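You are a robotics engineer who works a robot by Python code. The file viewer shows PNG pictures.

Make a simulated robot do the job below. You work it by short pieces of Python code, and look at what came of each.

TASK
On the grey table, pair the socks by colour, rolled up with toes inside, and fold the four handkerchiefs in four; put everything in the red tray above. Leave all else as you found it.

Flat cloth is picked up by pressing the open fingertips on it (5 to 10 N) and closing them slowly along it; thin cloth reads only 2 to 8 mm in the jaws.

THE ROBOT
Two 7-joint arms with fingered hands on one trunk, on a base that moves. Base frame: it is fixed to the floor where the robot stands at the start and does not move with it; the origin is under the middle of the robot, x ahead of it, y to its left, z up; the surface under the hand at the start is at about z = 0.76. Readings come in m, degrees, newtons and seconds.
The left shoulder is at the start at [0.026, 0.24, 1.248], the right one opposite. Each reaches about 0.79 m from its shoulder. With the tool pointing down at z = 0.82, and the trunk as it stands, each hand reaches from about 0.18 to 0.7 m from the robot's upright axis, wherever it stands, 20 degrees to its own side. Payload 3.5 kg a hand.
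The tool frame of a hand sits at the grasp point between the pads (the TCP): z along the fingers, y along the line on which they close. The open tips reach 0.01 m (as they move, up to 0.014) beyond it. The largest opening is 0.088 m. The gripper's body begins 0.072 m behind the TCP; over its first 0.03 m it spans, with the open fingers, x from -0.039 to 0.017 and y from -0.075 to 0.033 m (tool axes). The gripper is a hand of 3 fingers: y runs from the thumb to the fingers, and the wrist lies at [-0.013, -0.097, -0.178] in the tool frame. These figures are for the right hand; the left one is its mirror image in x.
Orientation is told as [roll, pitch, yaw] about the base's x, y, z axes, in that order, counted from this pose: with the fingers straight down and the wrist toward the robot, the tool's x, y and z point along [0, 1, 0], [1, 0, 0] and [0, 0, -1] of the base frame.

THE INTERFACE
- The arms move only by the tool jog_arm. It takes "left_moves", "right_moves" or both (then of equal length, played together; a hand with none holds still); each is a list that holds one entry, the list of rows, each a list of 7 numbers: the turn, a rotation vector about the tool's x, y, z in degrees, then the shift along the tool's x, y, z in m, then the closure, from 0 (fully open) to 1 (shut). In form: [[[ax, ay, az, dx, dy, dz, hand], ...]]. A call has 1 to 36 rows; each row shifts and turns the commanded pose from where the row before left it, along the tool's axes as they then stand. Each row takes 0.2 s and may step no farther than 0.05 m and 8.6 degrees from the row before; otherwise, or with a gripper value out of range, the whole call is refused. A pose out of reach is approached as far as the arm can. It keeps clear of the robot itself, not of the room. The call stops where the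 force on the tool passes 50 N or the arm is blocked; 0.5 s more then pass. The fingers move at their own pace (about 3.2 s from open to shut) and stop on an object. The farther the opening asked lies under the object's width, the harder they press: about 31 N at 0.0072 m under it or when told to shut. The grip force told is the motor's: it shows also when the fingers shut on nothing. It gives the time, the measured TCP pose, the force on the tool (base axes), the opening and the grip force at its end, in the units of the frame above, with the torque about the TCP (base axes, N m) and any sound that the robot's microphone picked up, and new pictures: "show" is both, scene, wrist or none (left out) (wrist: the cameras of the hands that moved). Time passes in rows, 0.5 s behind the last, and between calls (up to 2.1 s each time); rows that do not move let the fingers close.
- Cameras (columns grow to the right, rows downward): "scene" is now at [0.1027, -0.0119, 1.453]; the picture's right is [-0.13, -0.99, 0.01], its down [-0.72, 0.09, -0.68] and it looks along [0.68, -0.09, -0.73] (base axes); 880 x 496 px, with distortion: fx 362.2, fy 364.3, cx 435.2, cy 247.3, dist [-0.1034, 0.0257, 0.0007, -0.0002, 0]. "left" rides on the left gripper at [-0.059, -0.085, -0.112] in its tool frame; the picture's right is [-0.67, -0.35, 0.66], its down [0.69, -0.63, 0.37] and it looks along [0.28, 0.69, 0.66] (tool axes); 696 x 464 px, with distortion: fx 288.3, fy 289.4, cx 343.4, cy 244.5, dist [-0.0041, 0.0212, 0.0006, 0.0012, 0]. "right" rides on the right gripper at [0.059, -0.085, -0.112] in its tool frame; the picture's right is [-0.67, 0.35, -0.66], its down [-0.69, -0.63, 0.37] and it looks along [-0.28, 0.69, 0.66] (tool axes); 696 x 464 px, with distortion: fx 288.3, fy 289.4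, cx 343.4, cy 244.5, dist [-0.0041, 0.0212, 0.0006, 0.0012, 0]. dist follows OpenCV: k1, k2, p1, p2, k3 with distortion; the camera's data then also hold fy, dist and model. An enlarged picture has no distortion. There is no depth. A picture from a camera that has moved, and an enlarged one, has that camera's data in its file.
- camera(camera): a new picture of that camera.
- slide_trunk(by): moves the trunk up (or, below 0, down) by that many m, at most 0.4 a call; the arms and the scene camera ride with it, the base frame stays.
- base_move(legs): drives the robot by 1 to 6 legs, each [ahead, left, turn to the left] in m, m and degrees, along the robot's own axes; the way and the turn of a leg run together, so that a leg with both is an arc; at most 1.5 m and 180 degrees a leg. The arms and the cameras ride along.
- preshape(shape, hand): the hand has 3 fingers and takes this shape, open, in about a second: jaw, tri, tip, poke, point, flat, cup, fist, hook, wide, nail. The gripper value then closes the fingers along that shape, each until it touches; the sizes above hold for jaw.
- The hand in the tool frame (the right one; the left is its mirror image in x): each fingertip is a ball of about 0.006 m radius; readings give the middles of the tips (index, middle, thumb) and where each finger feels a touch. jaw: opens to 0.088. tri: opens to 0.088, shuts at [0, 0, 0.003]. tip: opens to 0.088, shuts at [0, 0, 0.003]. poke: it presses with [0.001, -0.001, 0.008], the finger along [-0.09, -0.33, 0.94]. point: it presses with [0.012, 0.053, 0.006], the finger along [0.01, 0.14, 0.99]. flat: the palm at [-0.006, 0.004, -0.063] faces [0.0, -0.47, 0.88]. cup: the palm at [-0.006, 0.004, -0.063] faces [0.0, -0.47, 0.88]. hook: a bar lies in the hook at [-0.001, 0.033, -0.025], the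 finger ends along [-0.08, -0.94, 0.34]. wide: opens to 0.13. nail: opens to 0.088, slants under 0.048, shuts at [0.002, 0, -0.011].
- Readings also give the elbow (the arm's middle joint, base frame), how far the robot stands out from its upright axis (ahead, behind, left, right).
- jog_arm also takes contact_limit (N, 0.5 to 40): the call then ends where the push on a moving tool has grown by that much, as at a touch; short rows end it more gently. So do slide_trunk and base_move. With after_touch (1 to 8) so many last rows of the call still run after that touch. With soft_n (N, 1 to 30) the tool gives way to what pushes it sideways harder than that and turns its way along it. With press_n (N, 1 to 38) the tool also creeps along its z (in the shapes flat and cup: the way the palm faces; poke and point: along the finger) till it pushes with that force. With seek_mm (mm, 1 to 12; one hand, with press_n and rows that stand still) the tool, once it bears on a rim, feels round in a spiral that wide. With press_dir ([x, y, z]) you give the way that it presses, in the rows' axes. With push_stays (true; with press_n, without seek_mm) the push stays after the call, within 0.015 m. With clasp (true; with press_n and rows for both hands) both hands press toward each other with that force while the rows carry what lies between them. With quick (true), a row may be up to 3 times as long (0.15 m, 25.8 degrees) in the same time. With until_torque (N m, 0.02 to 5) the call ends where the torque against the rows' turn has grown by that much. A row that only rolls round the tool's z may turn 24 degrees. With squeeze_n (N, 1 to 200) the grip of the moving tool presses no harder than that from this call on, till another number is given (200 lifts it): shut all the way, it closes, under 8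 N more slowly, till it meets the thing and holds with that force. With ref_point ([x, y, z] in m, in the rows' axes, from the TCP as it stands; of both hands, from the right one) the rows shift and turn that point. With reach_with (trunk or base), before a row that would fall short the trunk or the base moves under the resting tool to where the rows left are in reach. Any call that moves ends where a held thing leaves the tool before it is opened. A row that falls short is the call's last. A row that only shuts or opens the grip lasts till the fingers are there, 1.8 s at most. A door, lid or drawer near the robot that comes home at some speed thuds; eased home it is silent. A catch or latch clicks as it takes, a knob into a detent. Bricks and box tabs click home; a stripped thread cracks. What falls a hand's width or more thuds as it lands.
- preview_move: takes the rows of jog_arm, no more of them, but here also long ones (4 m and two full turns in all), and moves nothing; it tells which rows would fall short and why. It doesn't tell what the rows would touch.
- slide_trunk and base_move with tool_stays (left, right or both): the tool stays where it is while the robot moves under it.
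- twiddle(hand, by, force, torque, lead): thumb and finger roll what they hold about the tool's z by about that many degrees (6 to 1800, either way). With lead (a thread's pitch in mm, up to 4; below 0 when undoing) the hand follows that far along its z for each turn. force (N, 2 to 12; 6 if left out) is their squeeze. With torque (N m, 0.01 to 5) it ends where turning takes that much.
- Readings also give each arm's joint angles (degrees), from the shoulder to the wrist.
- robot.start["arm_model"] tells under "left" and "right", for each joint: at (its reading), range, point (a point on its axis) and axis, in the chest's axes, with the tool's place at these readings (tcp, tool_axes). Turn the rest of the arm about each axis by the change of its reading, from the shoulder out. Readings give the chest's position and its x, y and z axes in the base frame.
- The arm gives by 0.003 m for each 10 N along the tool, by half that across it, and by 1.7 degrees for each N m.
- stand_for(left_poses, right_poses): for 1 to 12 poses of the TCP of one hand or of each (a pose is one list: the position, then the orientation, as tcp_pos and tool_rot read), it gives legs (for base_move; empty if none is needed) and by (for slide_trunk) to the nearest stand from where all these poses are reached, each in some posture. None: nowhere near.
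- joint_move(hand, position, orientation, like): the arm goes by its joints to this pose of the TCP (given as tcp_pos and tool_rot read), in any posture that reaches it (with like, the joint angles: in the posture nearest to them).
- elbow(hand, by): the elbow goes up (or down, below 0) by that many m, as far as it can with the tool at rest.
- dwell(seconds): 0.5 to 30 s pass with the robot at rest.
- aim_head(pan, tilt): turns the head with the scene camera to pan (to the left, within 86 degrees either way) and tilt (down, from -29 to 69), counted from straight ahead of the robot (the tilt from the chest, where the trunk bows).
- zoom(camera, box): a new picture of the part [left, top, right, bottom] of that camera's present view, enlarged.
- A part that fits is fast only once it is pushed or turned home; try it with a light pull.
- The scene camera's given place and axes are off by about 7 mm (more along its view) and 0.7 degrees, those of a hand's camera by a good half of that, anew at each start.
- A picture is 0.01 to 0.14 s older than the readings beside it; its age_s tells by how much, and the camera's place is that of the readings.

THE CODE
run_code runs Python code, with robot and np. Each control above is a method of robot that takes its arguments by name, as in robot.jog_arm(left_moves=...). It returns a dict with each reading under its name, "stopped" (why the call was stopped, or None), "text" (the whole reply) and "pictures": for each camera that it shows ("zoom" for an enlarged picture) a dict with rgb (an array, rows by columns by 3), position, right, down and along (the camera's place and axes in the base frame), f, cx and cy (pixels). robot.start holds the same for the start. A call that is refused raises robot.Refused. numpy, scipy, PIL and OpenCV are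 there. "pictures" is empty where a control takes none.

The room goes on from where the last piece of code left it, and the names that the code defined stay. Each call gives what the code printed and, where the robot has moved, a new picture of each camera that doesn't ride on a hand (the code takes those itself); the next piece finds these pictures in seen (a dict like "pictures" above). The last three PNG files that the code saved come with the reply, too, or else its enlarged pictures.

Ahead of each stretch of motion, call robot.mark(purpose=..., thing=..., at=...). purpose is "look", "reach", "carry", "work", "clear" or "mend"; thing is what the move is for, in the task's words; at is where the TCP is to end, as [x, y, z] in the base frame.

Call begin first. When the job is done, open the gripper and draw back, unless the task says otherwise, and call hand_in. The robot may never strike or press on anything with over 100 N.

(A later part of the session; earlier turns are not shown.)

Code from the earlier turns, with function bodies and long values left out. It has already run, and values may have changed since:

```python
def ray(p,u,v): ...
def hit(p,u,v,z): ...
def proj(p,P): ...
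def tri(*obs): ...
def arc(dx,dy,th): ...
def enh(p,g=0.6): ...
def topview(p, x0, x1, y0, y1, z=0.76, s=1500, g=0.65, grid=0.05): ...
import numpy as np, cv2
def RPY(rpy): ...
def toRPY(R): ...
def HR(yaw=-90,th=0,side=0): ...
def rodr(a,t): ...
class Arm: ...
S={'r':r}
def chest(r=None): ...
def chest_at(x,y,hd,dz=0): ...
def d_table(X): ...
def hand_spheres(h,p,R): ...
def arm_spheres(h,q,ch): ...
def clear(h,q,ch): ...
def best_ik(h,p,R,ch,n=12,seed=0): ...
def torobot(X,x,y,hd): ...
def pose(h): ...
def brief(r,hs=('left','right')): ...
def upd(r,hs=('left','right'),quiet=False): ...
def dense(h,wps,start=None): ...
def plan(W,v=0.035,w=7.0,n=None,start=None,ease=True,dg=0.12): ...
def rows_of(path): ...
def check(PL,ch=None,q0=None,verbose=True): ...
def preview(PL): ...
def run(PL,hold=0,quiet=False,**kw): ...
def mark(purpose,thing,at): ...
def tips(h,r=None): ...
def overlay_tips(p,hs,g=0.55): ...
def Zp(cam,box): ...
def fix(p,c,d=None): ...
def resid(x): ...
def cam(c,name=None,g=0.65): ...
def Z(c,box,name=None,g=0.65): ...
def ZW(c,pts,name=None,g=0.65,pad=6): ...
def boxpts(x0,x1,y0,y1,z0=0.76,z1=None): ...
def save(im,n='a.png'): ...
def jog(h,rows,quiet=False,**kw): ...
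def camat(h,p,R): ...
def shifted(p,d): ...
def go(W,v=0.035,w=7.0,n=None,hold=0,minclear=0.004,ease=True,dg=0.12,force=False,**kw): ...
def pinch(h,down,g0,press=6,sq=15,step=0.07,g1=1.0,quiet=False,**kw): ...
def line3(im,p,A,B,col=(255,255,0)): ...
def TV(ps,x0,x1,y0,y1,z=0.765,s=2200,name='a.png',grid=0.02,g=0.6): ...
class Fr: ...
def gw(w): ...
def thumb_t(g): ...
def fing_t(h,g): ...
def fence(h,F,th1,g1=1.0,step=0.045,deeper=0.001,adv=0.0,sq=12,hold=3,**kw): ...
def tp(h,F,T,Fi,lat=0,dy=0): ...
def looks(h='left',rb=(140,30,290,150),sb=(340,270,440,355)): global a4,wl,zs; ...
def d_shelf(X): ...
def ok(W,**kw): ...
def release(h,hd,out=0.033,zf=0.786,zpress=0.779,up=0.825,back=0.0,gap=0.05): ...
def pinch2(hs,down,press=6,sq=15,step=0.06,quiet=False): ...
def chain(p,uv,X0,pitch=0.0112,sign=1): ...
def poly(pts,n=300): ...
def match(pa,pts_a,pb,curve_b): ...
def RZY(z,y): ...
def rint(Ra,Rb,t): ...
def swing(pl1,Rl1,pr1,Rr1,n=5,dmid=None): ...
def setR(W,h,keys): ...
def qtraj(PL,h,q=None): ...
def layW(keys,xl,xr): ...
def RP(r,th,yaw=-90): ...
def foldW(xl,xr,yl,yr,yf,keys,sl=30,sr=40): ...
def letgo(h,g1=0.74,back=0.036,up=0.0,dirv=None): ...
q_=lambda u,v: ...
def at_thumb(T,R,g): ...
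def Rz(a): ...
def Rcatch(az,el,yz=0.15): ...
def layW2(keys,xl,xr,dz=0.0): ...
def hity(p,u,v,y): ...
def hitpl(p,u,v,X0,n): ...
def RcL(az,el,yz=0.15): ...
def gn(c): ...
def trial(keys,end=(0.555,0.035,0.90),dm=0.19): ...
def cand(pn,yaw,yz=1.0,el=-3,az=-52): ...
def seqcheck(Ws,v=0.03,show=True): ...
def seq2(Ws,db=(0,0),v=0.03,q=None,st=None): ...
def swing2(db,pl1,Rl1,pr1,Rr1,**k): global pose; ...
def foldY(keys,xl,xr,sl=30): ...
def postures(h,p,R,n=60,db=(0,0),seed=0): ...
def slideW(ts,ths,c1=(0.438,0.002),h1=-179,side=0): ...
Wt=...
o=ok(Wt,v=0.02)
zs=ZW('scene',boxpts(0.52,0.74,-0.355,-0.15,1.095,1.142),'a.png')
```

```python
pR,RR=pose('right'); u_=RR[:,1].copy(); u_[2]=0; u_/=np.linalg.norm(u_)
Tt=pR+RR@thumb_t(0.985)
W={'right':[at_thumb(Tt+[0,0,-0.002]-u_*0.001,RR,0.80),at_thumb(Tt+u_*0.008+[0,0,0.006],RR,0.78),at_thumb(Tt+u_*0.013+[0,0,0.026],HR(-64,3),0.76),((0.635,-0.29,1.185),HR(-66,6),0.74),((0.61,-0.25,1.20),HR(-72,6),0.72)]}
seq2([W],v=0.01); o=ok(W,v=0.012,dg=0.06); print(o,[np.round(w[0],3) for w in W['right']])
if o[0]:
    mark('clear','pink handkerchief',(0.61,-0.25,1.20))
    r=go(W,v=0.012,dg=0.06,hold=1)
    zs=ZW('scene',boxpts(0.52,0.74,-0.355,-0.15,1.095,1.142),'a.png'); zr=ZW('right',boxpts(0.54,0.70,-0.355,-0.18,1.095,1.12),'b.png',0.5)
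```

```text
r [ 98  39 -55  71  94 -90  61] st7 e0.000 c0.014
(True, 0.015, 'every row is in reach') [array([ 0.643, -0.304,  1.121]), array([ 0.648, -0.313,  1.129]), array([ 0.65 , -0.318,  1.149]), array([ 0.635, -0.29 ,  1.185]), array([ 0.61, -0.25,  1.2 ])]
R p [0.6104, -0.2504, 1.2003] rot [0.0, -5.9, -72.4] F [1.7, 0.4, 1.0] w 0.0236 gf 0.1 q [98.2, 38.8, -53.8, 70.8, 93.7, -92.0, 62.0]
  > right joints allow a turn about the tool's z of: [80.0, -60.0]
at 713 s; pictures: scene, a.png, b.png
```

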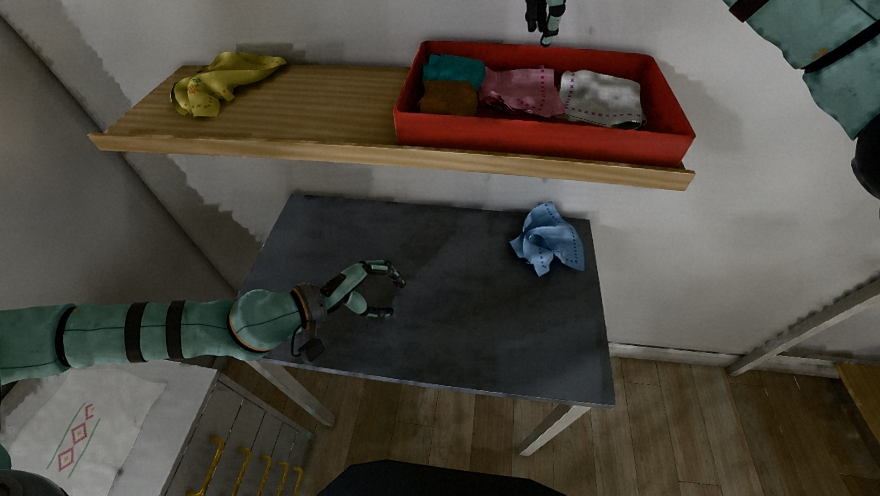

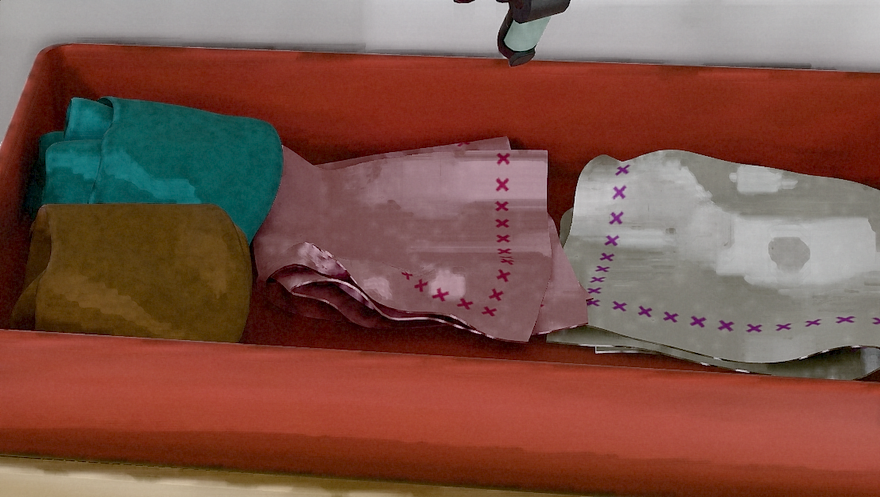

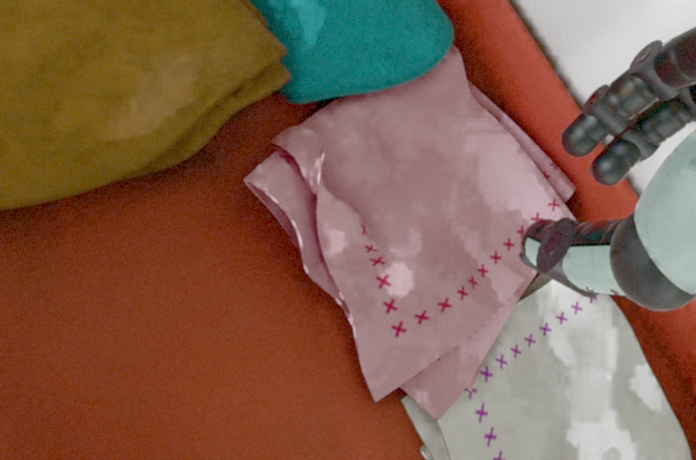

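```python
for nm,a,b in [('c top',(527,341),(376,401)),('c low',(586,325),(437,418))]:
    print(nm,tri((zs,*a),(zr,*b)),hit(zr,*b,1.10).round(4))
za=ZW('scene',boxpts(0.545,0.63,-0.25,-0.19,1.095,1.11),'a.png',0.45); zb=ZW('right',boxpts(0.54,0.62,-0.25,-0.19,1.095,1.11),'b.png',0.45); zc=cam('right','c.png',0.5)
```

```text
c top (array([ 0.5829, -0.2086,  1.1044]), [0.0019, 0.0019]) [ 0.5797 -0.2102  1.1   ]
c low (array([ 0.5609, -0.2213,  1.1049]), [0.0016, 0.0016]) [ 0.5572 -0.2235  1.1   ]
at 713 s; pictures: a.png, b.png, c.png
```

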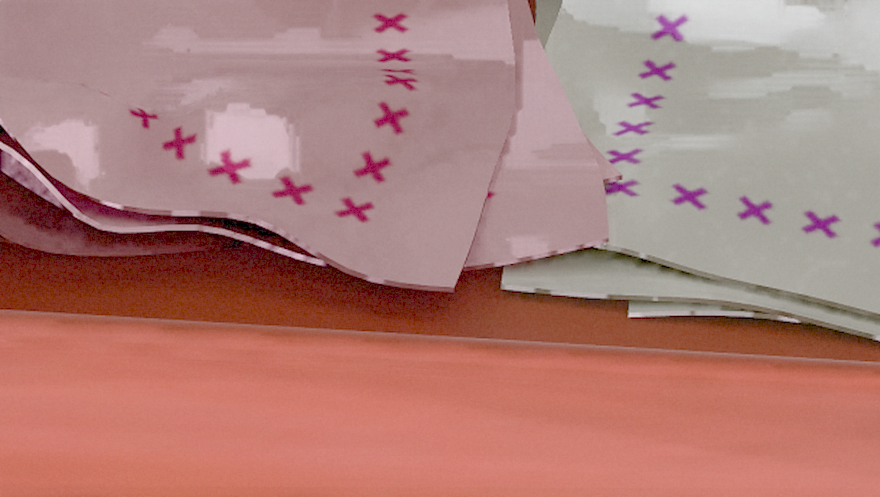

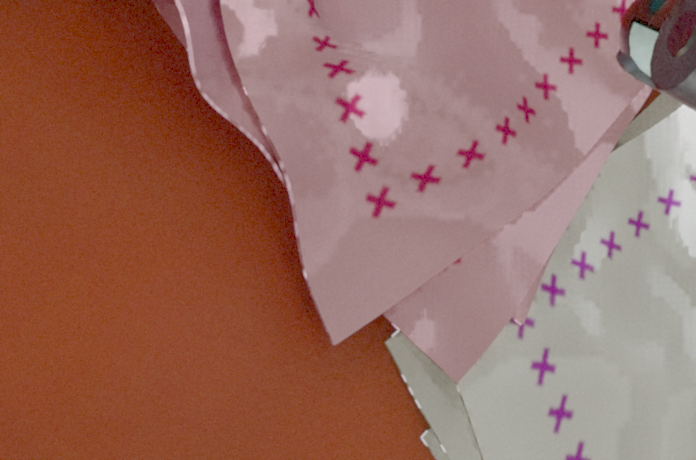

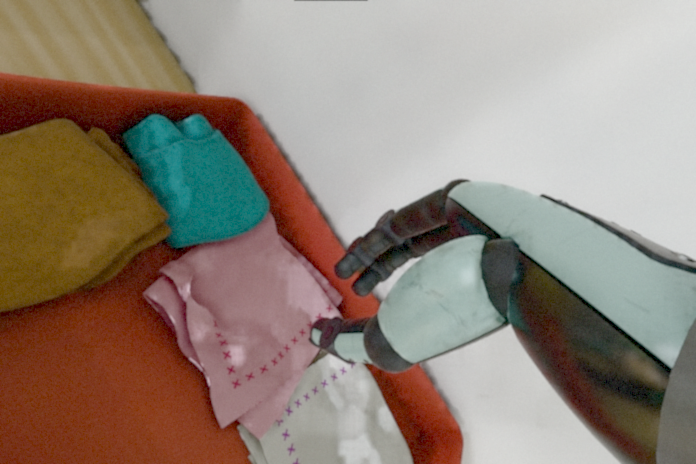

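```python
bxb=boxpts(0.41,0.58,-0.36,-0.15,0.76,0.80)
zsb=ZW('scene',bxb,'a.png'); zlb=ZW('left',bxb,'b.png')
```

```text
at 713 s; pictures: a.png, b.png
```

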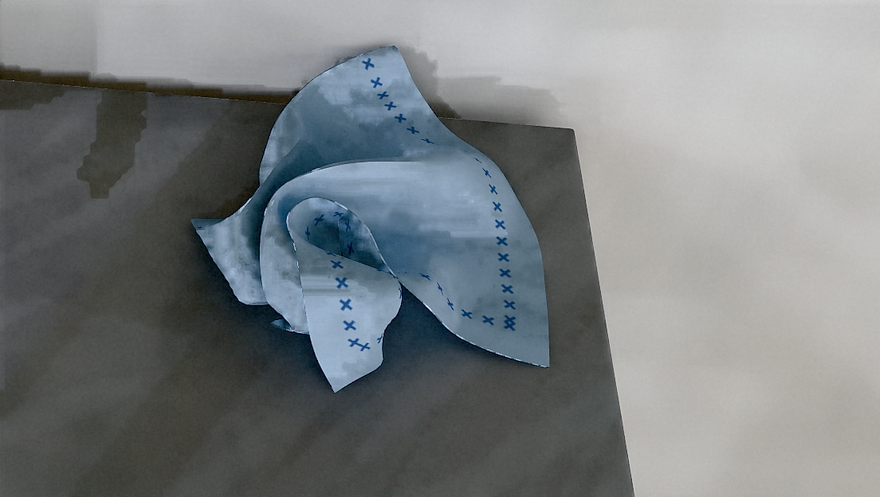

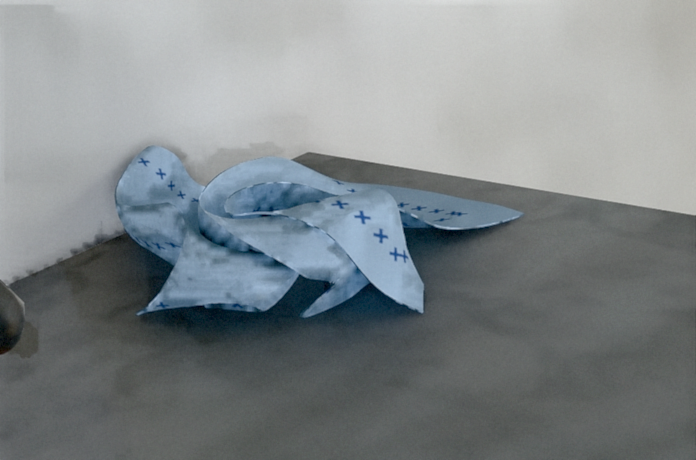

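```python
BG={}
for nm,a,b in [('Gtip',(549,367),(523,214)),('Gst',(509,323),(457,213)),('Gs2',(467,314),(430,222)),('Htip',(335,391),(423,313)),('Hst',(359,345),(399,256)),('Hs2',(346,304),(363,217)),('Hs3',(342,283),(340,204)),('far corner',(191,220),(136,316))]:
    BG[nm],e=tri((zsb,*a),(zlb,*b)); print(nm,BG[nm].round(4),e)
match(zlb,[(500,222),(470,229),(440,229),(410,226)],zsb,[(549,367),(500,355),(455,334),(425,303),(398,277)])
print(hit(zsb,600,290,0.76),hit(zsb,573,129,0.76),hit(zlb,600,196,0.76),hit(zlb,306,152,0.76))
```

```text
Gtip [ 0.4355 -0.2006  0.7606] [0.0015, 0.0015]
Gst [ 0.4518 -0.221   0.7635] [0.0018, 0.0018]
Gs2 [ 0.4715 -0.22    0.7671] [0.0026, 0.0026]
Htip [ 0.5319 -0.1749  0.7606] [0.0015, 0.0015]
Hst [ 0.5244 -0.1898  0.7776] [0.0011, 0.0011]
Hs2 [ 0.5335 -0.1975  0.796 ] [0.0014, 0.0014]
Hs3 [ 0.536  -0.2057  0.8007] [0.0012, 0.0012]
far corner [ 0.5974 -0.266   0.7621] [0.002, 0.002]
(500, 222) [534. 363.] [ 0.4411 -0.2062  0.7572] 0.0
(470, 229) [495. 353.] [ 0.4589 -0.2075  0.7604] 0.0
(440, 229) [464. 338.] [ 0.474  -0.2102  0.7655] 0.0
(410, 226) [441. 320.] [ 0.4848 -0.2162  0.7697] 0.0001
[ 0.4067 -0.251   0.76  ] [ 0.4063 -0.3553  0.76  ] [ 0.405  -0.1842  0.76  ] [ 0.4087 -0.347   0.76  ]
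at 713 s; pictures: none, as the robot has not moved
```

```python
def at_fing(h,Fp,R,g): return (np.array(Fp)-R@fing_t(h,g),R,g)
Rb=HR(-42,-2)
W={'right':[((0.58,-0.13,1.215),HR(-74,6),0.65),((0.545,-0.03,1.15),HR(-72,6),0.58),((0.50,-0.02,1.0),HR(-62,8),0.5),((0.46,-0.04,0.87),HR(-50,6),0.45),((0.44,-0.13,0.815),HR(-44,2),0.42),at_fing('right',(0.462,-0.237,0.795),Rb,0.42)]}
seq2([W]); print(ok(W)); PL=plan(W); _=check(PL); print(qtraj(PL,'right')[::3].round())
```

```text
r [ 61  46 -70  59 112 -44 -25] st13 e0.000 c0.044
(True, 0.045, 'every row is in reach')
right rows 23 clear shelf/table/wall [0.045 0.076 0.086] at [20 22  0] ikerr 0.0002 qend [ 61.  46. -70.  59. 112. -44. -25.]
arm-arm 0.319 at 13
[[  98.   39.  -54.   71.   94.  -92.   62.]
 [  98.   51.  -54.   96.  101. -100.   80.]
 [  95.   65.  -53.  122.  107. -102.   95.]
 [  81.   73.  -51.  138.   95.  -93.   94.]
 [  56.   77.  -50.  142.   70.  -74.   79.]
 [  41.   76.  -55.  131.   55.  -50.   55.]
 [  47.   70.  -67.  109.   66.  -34.   25.]
 [  59.   55.  -73.   75.  103.  -36.  -14.]]
at 713 s; pictures: scene
```

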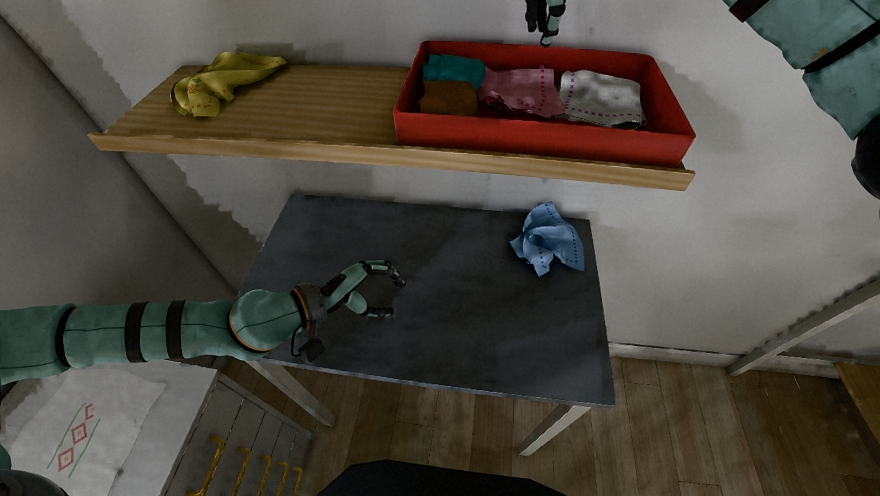

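```python
mark('reach','blue handkerchief corner',W['right'][-1][0])
r=go(W,v=0.038,hold=1)
zr=ZW('right',boxpts(0.41,0.52,-0.28,-0.17,0.76,0.79),'a.png'); zl=ZW('left',boxpts(0.40,0.55,-0.30,-0.16,0.76,0.80),'b.png'); print(tips('right').round(4))
```

```text
R p [0.4406, -0.2142, 0.798] rot [0.5, 1.8, -42.0] F [1.6, 1.0, 0.8] w 0.05 gf 0.1 q [61.3, 46.2, -69.9, 59.3, 112.3, -44.3, -24.3]
  > right joints allow a turn about the tool's z of: [10.0, -30.0]
[[ 0.4676 -0.2301  0.7945]
 [ 0.4578 -0.2419  0.7939]
 [ 0.417  -0.1929  0.796 ]]
at 718 s; pictures: scene, a.png, b.png
```

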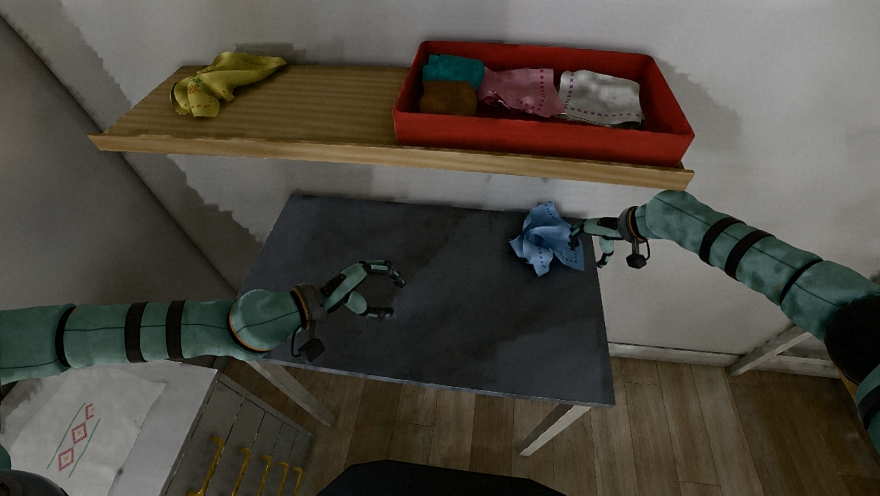

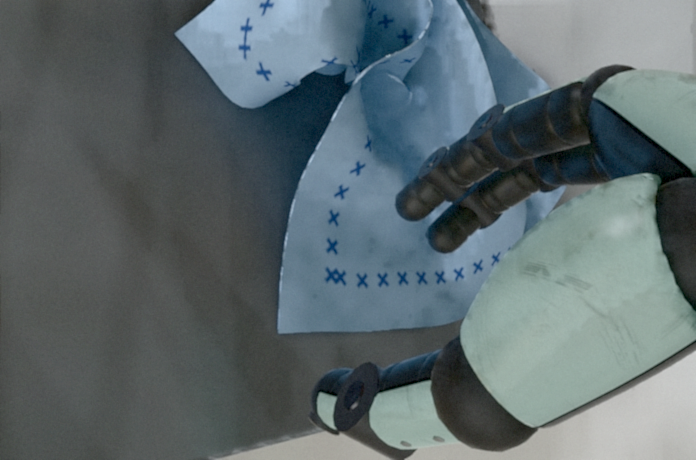

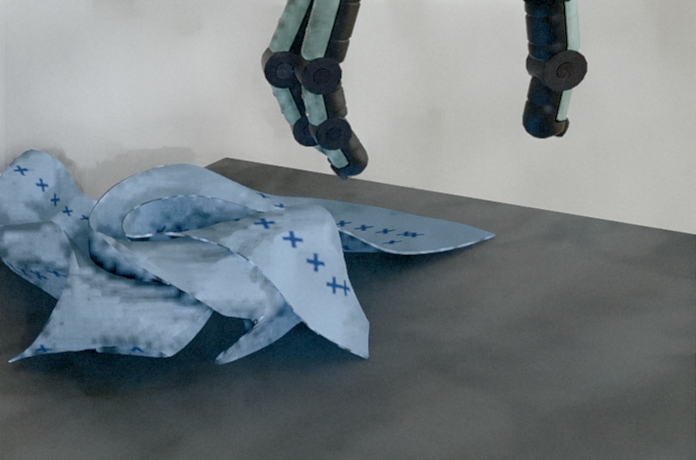

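```python
print(hit(zr,279,333,0.762).round(4),hit(zr,336,275,0.765).round(4),hit(zr,250,452,0.76).round(4))
Rb=HR(-42,-3)
W={'right':[at_fing('right',(0.462,-0.237,0.775),Rb,0.42),at_fing('right',(0.462,-0.237,0.7665),Rb,0.42)]}
mark('work','blue handkerchief corner',(0.39,-0.21,0.768))
r=go(W,v=0.012,hold=2); print(tips('right').round(4), r.get('right_mean force'))
print([k for k in r if 'touch' in k], [l for l in r['text'].split('\n') if 'touch' in l])
```

```text
[ 0.4352 -0.1995  0.762 ] [ 0.4514 -0.2207  0.765 ] [ 0.4053 -0.1884  0.76  ]
R p [0.4401, -0.215, 0.7719] rot [-0.1, 3.1, -42.0] F [1.8, 1.7, 0.8] w 0.05 gf 0.1 q [60.0, 42.2, -69.3, 53.3, 112.0, -44.2, -27.8]
  > right joints allow a turn about the tool's z of: [10.0, -20.0]
[[ 0.467  -0.2309  0.7676]
 [ 0.4572 -0.2426  0.7672]
 [ 0.4165 -0.1937  0.7706]] [1.92, 1.57, 0.51]
[] []
at 719 s; pictures: scene
```

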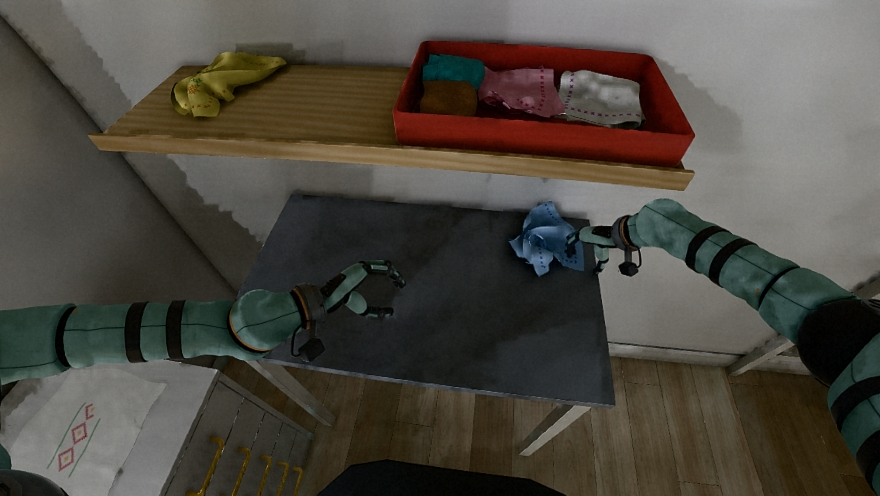

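```python
W={'right':[at_fing('right',(0.4615,-0.237,0.7655),Rb,0.42),at_fing('right',(0.4605,-0.237,0.7655),Rb,0.42),at_fing('right',(0.44,-0.234,0.7655),Rb,0.42),at_fing('right',(0.4175,-0.229,0.7655),Rb,0.42)]}
PL=plan(W,v=0.007,ease=False); rw=rows_of(PL['right']); rw=[[0,0,0,0,0,0.0015,0.42],[0,0,0,0,0,0,0.42],[0,0,0,0,0,0,0.42]]+[list(x_[:5])+[0.0,0.42] for x_ in rw]
# keep the rows level: take the tool-z part from a level slide
pR,RR=pose('right'); d_=np.array([-0.0445,0.008,0]); n_=7; dl=RR.T@d_/n_
rw=[[0,0,0,0,0,0.0015,0.42],[0,0,0,0,0,0,0.42],[0,0,0,0,0,0,0.42]]+[[0,0,0,*dl,0.42]]*n_
r=jog('right',rw,press_n=4); print(tips('right').round(4))
zr=ZW('right',boxpts(0.37,0.48,-0.28,-0.16,0.75,0.79),'a.png'); zl=ZW('left',boxpts(0.37,0.55,-0.30,-0.16,0.76,0.80),'b.png'); zs=ZW('scene',boxpts(0.36,0.58,-0.36,-0.15,0.76,0.80),'c.png')
```

```text
R p [0.3964, -0.2072, 0.7716] rot [-0.1, 2.9, -42.0] F [2.4, 1.3, 4.1] w 0.0508 gf 0.0 q [56.6, 45.9, -65.0, 53.3, 115.5, -46.8, -34.1]
  > right joints allow a turn about the tool's z of: [10.0, -20.0]
[[ 0.4232 -0.2242  0.768 ]
 [ 0.4135 -0.2348  0.767 ]
 [ 0.3728 -0.1859  0.7702]]
at 722 s; pictures: scene, a.png, b.png, c.png
```

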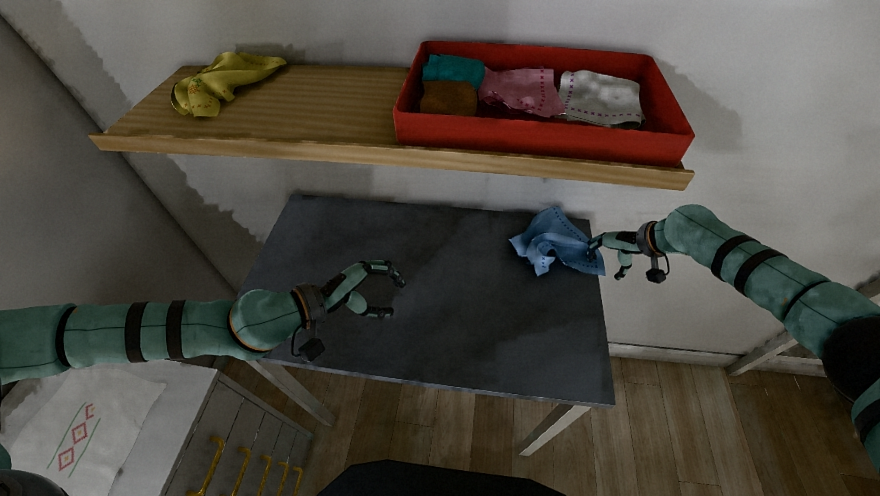

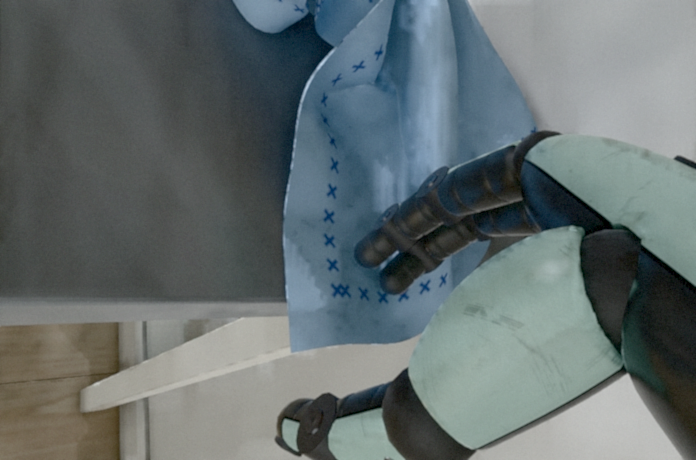

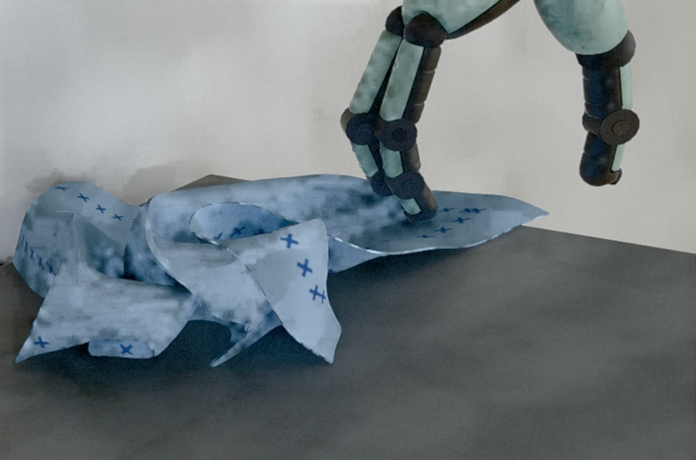

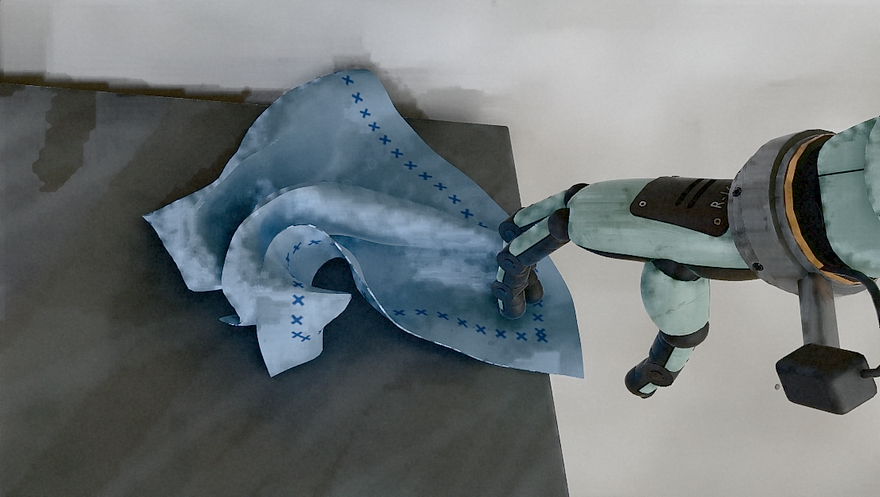

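```python
tip,e=tri((zr,291,351),(zs,584,377),(zl,549,213)); st,e2=tri((zr,341,291),(zs,541,335)); print(tip,e,st,e2)
pR,RR=pose('right')
F6=Fr((tip[0]-0.007,tip[1]-0.0015,0),-42)
K=[((-0.030,0.762),(0.030,0.775)),((-0.018,0.746),(0.036,0.779)),((0.008,0.745),(0.046,0.779)),((0.015,0.757),(0.042,0.779)),((0.0165,0.767),(0.033,0.779)),((0.017,0.7695),(0.0285,0.7755))]
Wp={'right':[(pR+[-0.007,0,-0.0005],RR,None)]+[tp('right',F6,a,b) for a,b in K]}; Wp['right'][-1]=Wp['right'][-1][:2]+(1.0,)
print([(np.round(w[0],3).tolist(),round(-toRPY(w[1])[1]),w[2] and round(w[2],2)) for w in Wp['right']], F6.p(0.017,0.77,0))
seq2([Wp],v=0.01); o=ok(Wp,v=0.009,w=5,dg=0.06,ease=False); print(o)
```

```text
[ 0.3912 -0.1942  0.7594] [0.0004, 0.0021, 0.0019] [ 0.4094 -0.2146  0.7639] [0.0007, 0.0007]
[([0.389, -0.207, 0.771], -3, None), ([0.384, -0.195, 0.771], 13, 0.44), ([0.39, -0.201, 0.765], 32, 0.42), ([0.403, -0.213, 0.764], 42, 0.56), ([0.404, -0.214, 0.77], 40, 0.74), ([0.402, -0.211, 0.775], 40, 0.91), ([0.4, -0.21, 0.774], 38, 1.0)] [ 0.3968 -0.2071  0.77  ]
 r [ 36  33 -22  40 150 -58 -92] st11 e0.000 c0.035
(True, 0.034, 'every row is in reach')
at 722 s; pictures: scene
```

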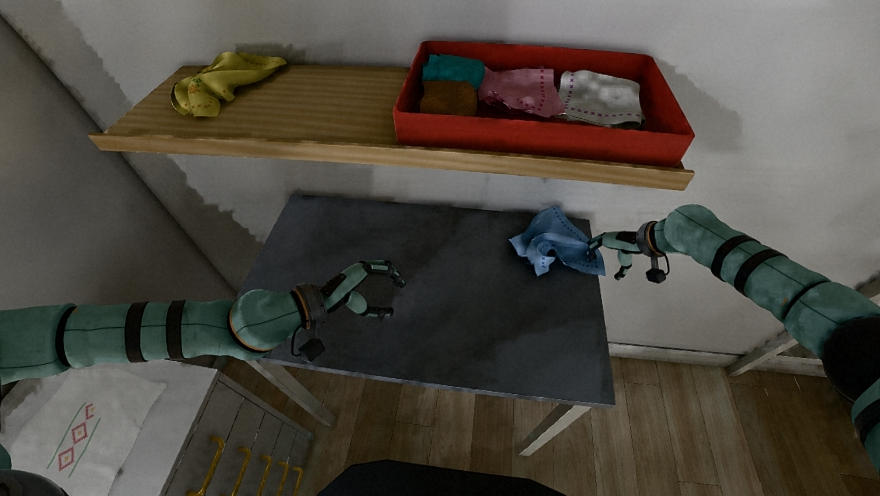

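```python
K[0]=((-0.022,0.764),(0.040,0.776)); K[1]=((-0.016,0.746),(0.040,0.779))
Wp={'right':[(pR+[-0.007,0,-0.0005],RR,None)]+[tp('right',F6,a,b) for a,b in K]}; Wp['right'][-1]=Wp['right'][-1][:2]+(1.0,)
mark('reach','blue handkerchief corner',Wp['right'][-1][0])
r=go(Wp,v=0.009,w=5,dg=0.06,ease=False,hold=3,squeeze_n=15)
zr=ZW('right',boxpts(0.37,0.45,-0.25,-0.17,0.75,0.79),'a.png'); zs=ZW('scene',boxpts(0.36,0.48,-0.27,-0.16,0.76,0.80),'c.png')
```

```text
R p [0.3997, -0.2102, 0.7729] rot [-0.3, -38.2, -41.8] F [3.1, 2.6, 4.3] w 0.0 gf 15.1 q [34.4, 29.6, -10.0, 41.2, 137.1, -61.8, -86.6]
  > right joints allow a turn about the tool's z of: [40.0, -10.0]
at 728 s; pictures: scene, a.png, c.png
```

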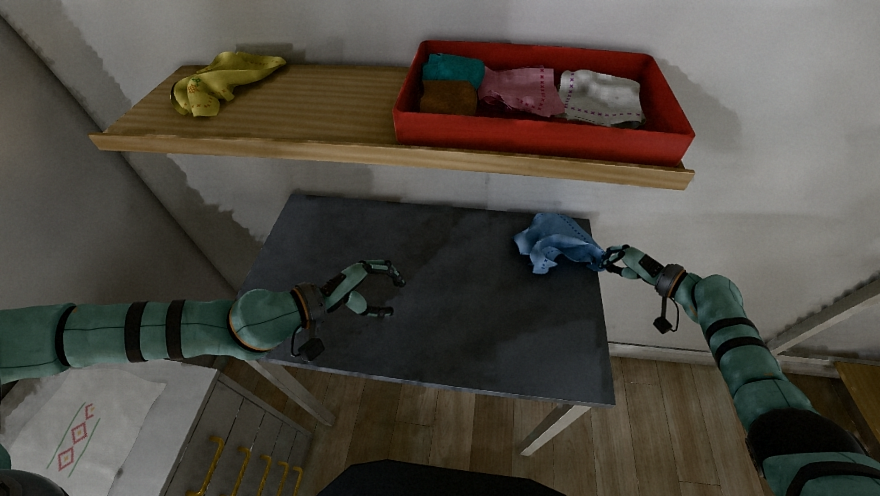

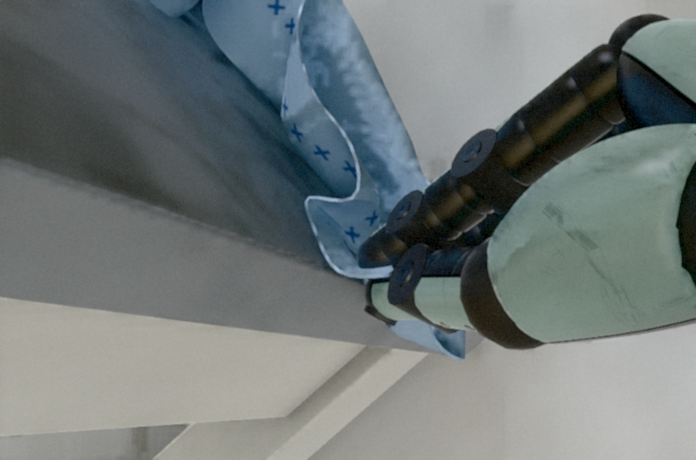

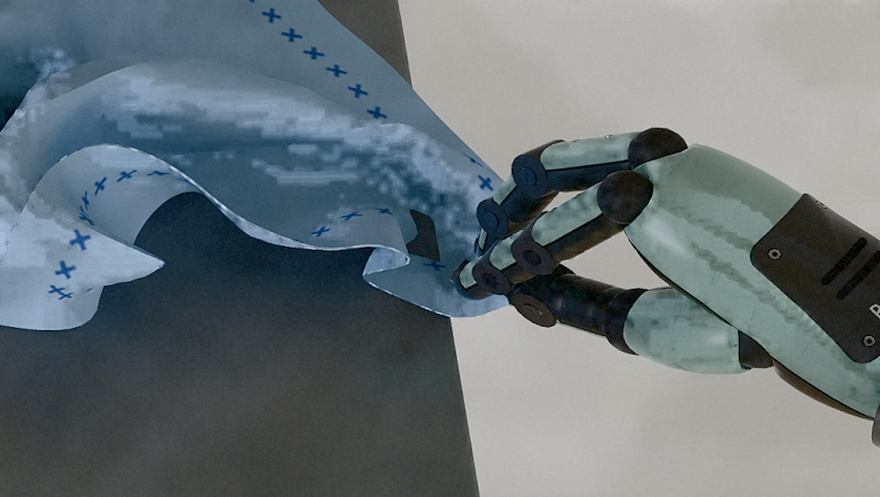

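```python
W={'right':[((0.40,-0.207,0.79),HR(-42,36),None),((0.41,-0.195,0.825),HR(-46,30),None)]}
mark('carry','blue handkerchief',(0.52,0.0,1.08))
print(ok(W,v=0.012)); r=go(W,v=0.012,hold=1)
zr=ZW('right',boxpts(0.37,0.48,-0.25,-0.16,0.77,0.85),'a.png'); zs=ZW('scene',boxpts(0.37,0.6,-0.33,-0.15,0.76,0.84),'c.png'); zl=ZW('left',boxpts(0.38,0.55,-0.30,-0.16,0.76,0.85),'b.png')
```

```text
(True, 0.042, 'every row is in reach')
R p [0.4108, -0.1949, 0.8254] rot [0.0, -30.1, -45.6] F [1.6, 0.8, 0.8] w 0.0 gf 14.8 q [28.2, 42.6, -22.6, 72.2, 118.0, -40.6, -58.0]
  > right joints allow a turn about the tool's z of: [10.0, -90.0]
at 730 s; pictures: scene, a.png, c.png, b.png
```

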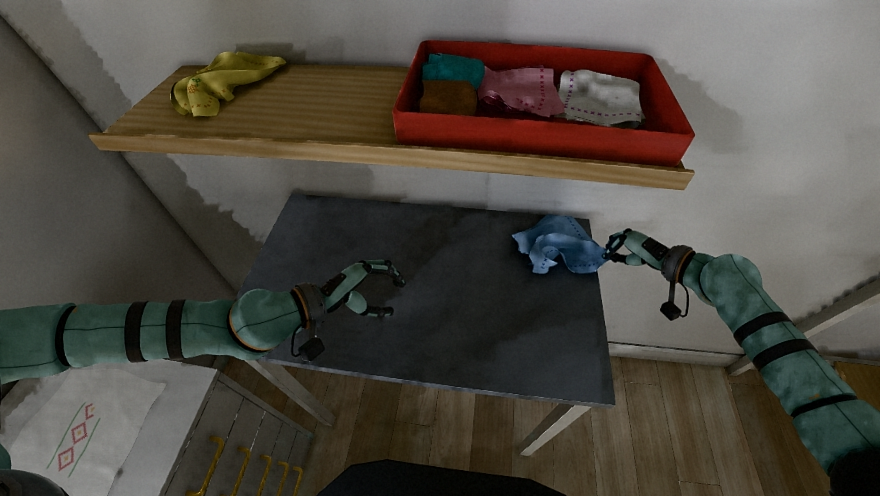

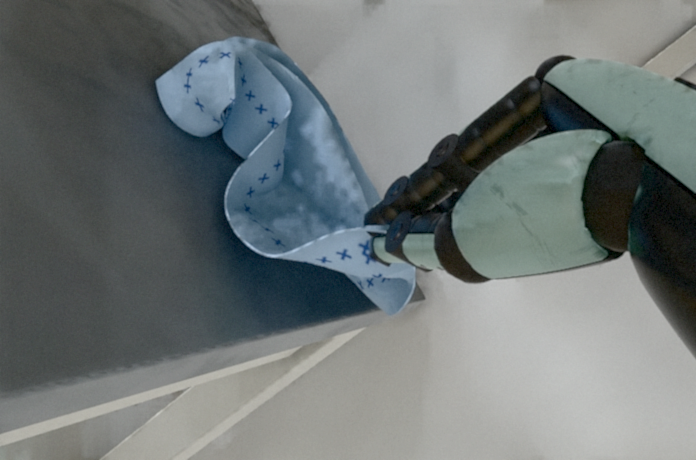

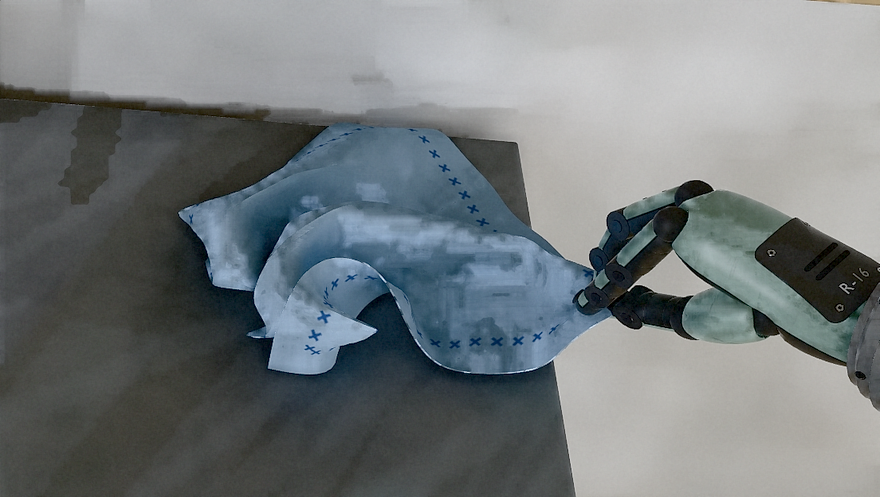

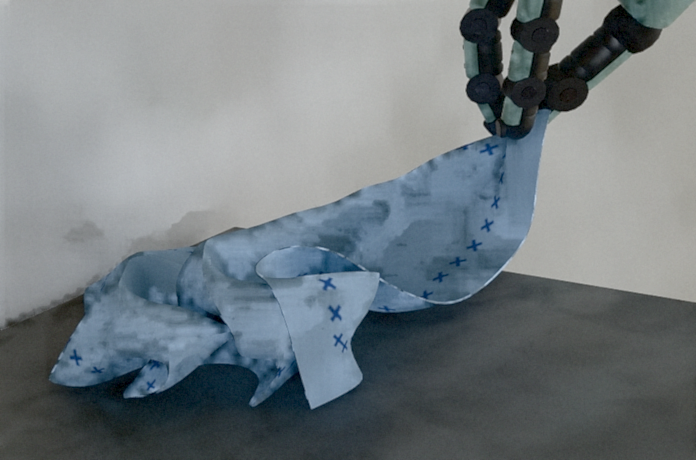

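```python
pL,RL=pose('left'); Rw=RcL(195,-25)
W={'right':[((0.44,-0.12,0.85),HR(-55,26),None),((0.49,-0.035,0.93),HR(-70,20),None),((0.545,-0.025,1.02),HR(-84,18),None),((0.58,-0.035,1.08),HR(-92,18),None)],
   'left':[((0.795,-0.015,0.892),rint(RL,Rw,0.25),0.58),((0.80,-0.01,0.895),rint(RL,Rw,0.5),0.56),((0.805,-0.005,0.898),rint(RL,Rw,0.75),0.55),((0.81,0.0,0.90),Rw,0.55)]}
seq2([W]); print(ok(W)); print(robot.preview_move(**{h+'_moves':[rows_of(plan(W)[h])] for h in W})['text'][:600])
```

```text
r [  34  -21  -17  137   19 -143   56] st42 e0.006 c0.065 l [ 13  67 -51 126 -38 -25 170] st2 e0.000 c0.129
(True, 0.066, 'every row is in reach')
every row is in reach
left fingertips at the last pose, as now bent (base frame): [[0.811, -0.022, 0.906], [0.817, -0.022, 0.893], [0.805, 0.022, 0.896]]
right fingertips at the last pose, as now bent (base frame): [[0.586, -0.037, 1.077], [0.571, -0.038, 1.076], [0.579, -0.034, 1.076]]
at 730 s; pictures: scene
```

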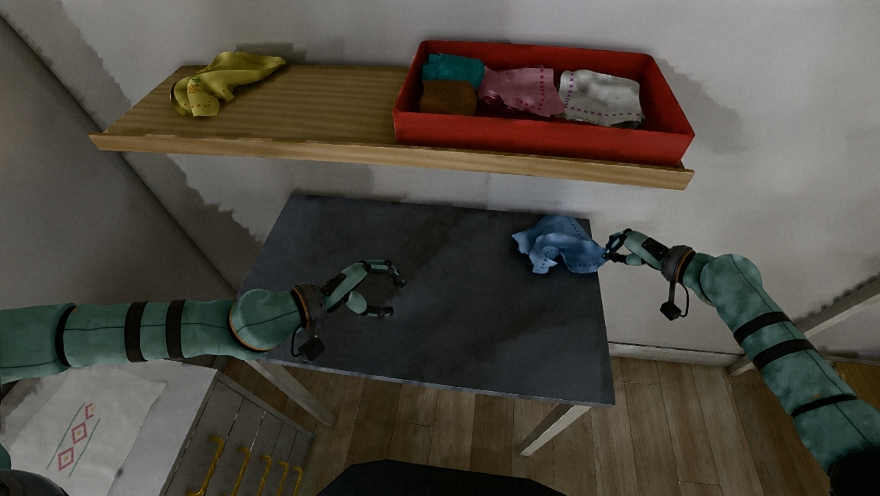

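```python
print(postures('left',(0.81,0.0,0.90),Rw,50)); print(S['r']['left_elbow'])
print(postures('right',(0.58,-0.035,1.08),HR(-92,18),50)); print(S['r']['right_elbow'])
print(qtraj(plan(W),'right').round())
```

```text
[[  -6.     -21.      21.     125.      80.     -89.      26.       0.901]
 [  -6.     -21.      21.     125.      80.     -89.      26.       0.901]
 [  -7.     -21.      21.     125.      80.     -89.      26.       0.901]
 [  -7.     -21.      21.     125.      80.     -89.      26.       0.901]
 [  -4.      48.     -25.     125.      30.     -18.      85.       0.975]
 [  -4.      48.     -25.     125.      29.     -18.      86.       0.976]
 [   1.      57.     -34.     126.      -5.     -16.     125.       1.005]
 [  13.      67.     -51.     126.     -38.     -25.     170.       1.051]
 [  13.      67.     -51.     126.     -38.     -24.     170.       1.051]
 [  13.      67.     -51.     126.     -38.     -25.     170.       1.051]
 [  31.      73.     -73.     127.     -47.     -37.    -167.       1.095]
 [  49.      75.     -95.     127.     -48.     -49.    -154.       1.129]
 [  78.      67.    -130.     126.     -42.     -71.    -134.       1.18 ]
 [  78.      66.    -131.     126.     -42.     -72.    -134.       1.182]
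 [  -7.     -19.      19.     125.    -151.      87.     156.       0.898]
 [ -12.      14.      -2.     125.    -134.      51.    -170.       0.899]
 [ -12.      15.      -3.     125.    -134.      50.    -169.       0.9  ]
 [ -12.      16.      -3.     125.    -134.      49.    -168.       0.901]
 [  -6.     -21.      21.     125.    -152.      89.     154.       0.901]
 [  -6.     -21.      21.     125.    -152.      89.     154.       0.901]
 [ -12.      16.      -3.     125.    -134.      48.    -167.       0.902]
 [ -12.      17.      -4.     125.    -134.      47.    -166.       0.903]
 [  -9.      34.     -14.     125.    -136.      30.    -143.       0.935]
 [  -8.      40.     -18.     125.    -142.      24.    -130.       0.951]
 [  -4.      49.     -26.     125.    -162.      18.    -101.       0.978]
 [  -4.      49.     -26.     125.    -162.      18.    -101.       0.978]
 [  -4.      49.     -26.     125.    -162.      18.    -101.       0.978]
 [  -4.      49.     -26.     125.    -162.      18.    -101.       0.978]
 [  -4.      49.     -26.     125.    -162.      18.    -101.       0.978]
 [   2.      58.     -35.     126.     162.      17.     -58.       1.01 ]
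 [  13.      67.     -51.     126.     130.      25.     -23.       1.051]
 [  47.      75.     -92.     127.     107.      47.      -0.       1.125]
 [  56.      74.    -103.     127.     104.      53.       2.       1.141]
 [  79.      66.    -132.     126.      99.      72.       7.       1.183]]
[1.167, 0.22, 1.094]
[[  37.     -12.     -19.     137.      36.    -156.      76.       0.945]
 [  38.      -9.     -20.     137.      44.    -162.      84.       0.946]
 [  34.     -21.     -17.     137.      19.    -143.      56.       0.948]
 [  34.     -21.     -17.     137.      19.    -143.      56.       0.948]
 [  68.      40.     -49.     139.     100.    -162.     154.       1.115]
 [  70.      42.     -51.     139.      98.    -158.     153.       1.126]
 [  71.      42.     -51.     139.      98.    -157.     153.       1.129]
 [ 141.      46.    -124.     139.      73.     -80.     159.       1.432]
 [ 147.      42.    -130.     139.      70.     -73.     162.       1.45 ]
 [ 150.      40.    -132.     139.      69.     -70.     163.       1.458]
 [  38.      -9.     -20.     137.      79.     162.     119.       0.946]
 [  38.      -9.     -20.     137.      79.     162.     119.       0.946]
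 [  34.     -21.     -17.     137.      86.     144.     123.       0.948]
 [  71.      43.     -52.     139.     144.     156.    -161.       1.133]
 [ 121.      54.    -103.     140.    -162.     101.     -88.       1.359]
 [ 132.      51.    -114.     140.    -157.      90.     -77.       1.397]
 [ 142.      45.    -125.     140.    -152.      79.     -65.       1.434]]
[0.244, 0.202, 0.987]
[[  28.   42.  -23.   71.  118.  -41.  -58.]
 [  26.   46.  -25.   79.  112.  -34.  -52.]
 [  24.   55.  -34.   92.   92.  -21.  -29.]
 [  17.   53.  -29.  104.   63.  -27.    2.]
 [  11.   48.  -21.  114.   51.  -40.   17.]
 [   7.   44.  -17.  124.   45.  -53.   29.]
 [   6.   41.  -16.  132.   42.  -67.   39.]
 [   9.   36.  -17.  138.   41.  -82.   49.]
 [  14.   31.  -19.  142.   42.  -99.   59.]
 [  12.  -21.   -4.  142.   26. -114.   20.]
 [  18.  -21.  -11.  142.   20. -123.   32.]
 [  24.  -21.  -15.  141.   18. -132.   43.]
 [  31.  -21.  -16.  139.   18. -140.   52.]
 [  34.  -21.  -17.  137.   19. -143.   56.]]
at 730 s; pictures: none, as the robot has not moved
```

```python
for Re,Rm in [(RP(20,8,-85),RP(15,10,-78)),(RP(25,10,-80),RP(20,12,-72)),(RP(15,0,-85),RP(10,5,-78))]:
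    W={'right':[((0.44,-0.12,0.85),HR(-52,24),None),((0.49,-0.04,0.93),RP(8,16,-64),None),((0.545,-0.03,1.02),Rm,None),((0.575,-0.04,1.08),Re,None)]}
    print(qtraj(plan(W),'right')[-7::2].round(), ok(W))
```

```text
[[  16.   54.  -21.  132.   58.  -66.   49.]
 [  28.   50.  -23.  138.   65.  -90.   76.]
 [  44.   48.  -26.  139.   77. -108.  101.]
 [  52.   47.  -28.  137.   84. -114.  111.]] (True, 0.048, 'every row is in reach')
[[ 16.  54. -21. 132.  58. -65.  49.]
 [ 26.  53. -21. 136.  67. -79.  67.]
 [ 39.  51. -23. 138.  76. -91.  88.]
 [ 47.  51. -24. 137.  80. -98.  99.]] (True, 0.045, 'every row is in reach')
[[  16.   54.  -21.  132.   58.  -67.   50.]
 [  33.   51.  -26.  138.   69.  -97.   81.]
 [  52.   49.  -31.  136.   88. -117.  108.]
 [  61.   49.  -33.  132.   97. -120.  117.]] (True, 0.042, 'every row is in reach')
at 730 s; pictures: scene
```

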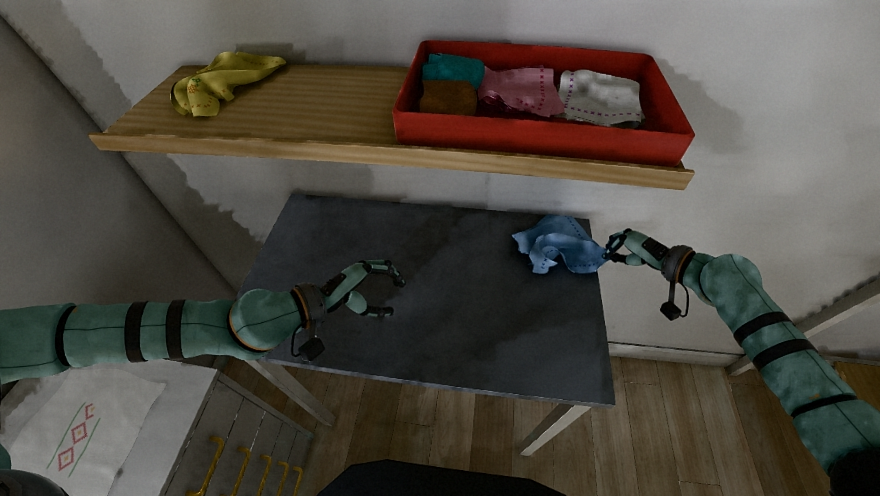

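```python
r=upd(robot.elbow(hand='left',by=-0.11),('left',))
pL,RL=pose('left')
W={'right':[((0.44,-0.12,0.85),HR(-52,24),None),((0.49,-0.04,0.93),RP(8,16,-64),None),((0.545,-0.03,1.02),RP(15,10,-78),None),((0.575,-0.04,1.08),RP(20,8,-85),None)],
   'left':[((0.795,-0.015,0.892),rint(RL,Rw,0.25),0.58),((0.80,-0.01,0.895),rint(RL,Rw,0.5),0.56),((0.805,-0.005,0.898),rint(RL,Rw,0.75),0.55),((0.81,0.0,0.90),Rw,0.55)]}
seq2([W]); o=ok(W,v=0.028); print(o)
if o[0]:
    r=go(W,v=0.028,hold=3)
    zs=ZW('scene',boxpts(0.44,0.74,-0.12,0.06,0.74,1.09),'a.png'); zl=cam('left','b.png'); zr=cam('right','c.png')
```

```text
L p [0.7891, -0.0196, 0.8906] rot [-39.1, -24.2, -103.9] F [-0.4, -0.7, -1.5] w 0.0334 gf 0.0 q [8.7, 52.5, -31.6, 122.0, 49.7, -21.8, 42.8]
 r [  53   47  -28  137   84 -114  112] st26 e0.000 c0.048 l [ -8  39 -18 125  51 -25  61] st2 e0.000 c0.129
(True, 0.048, 'every row is in reach')
R p [0.5772, -0.0417, 1.0799] rot [19.9, -7.8, -85.2] F [1.1, 0.4, -0.1] w 0.0 gf 15.1 q [53.3, 47.2, -28.4, 136.7, 84.1, -114.0, 112.4]
L p [0.8104, -0.0003, 0.8994] rot [-64.6, -7.0, -77.9] F [-0.4, -0.1, -2.7] w 0.0394 gf 0.1 q [-8.3, 38.8, -17.6, 125.6, 50.5, -25.6, 61.7]
  > left joints allow a turn about the tool's z of: [300.0, -80.0]
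  > right joints allow a turn about the tool's z of: [40.0, -150.0]
at 737 s; pictures: scene, a.png, b.png, c.png
```

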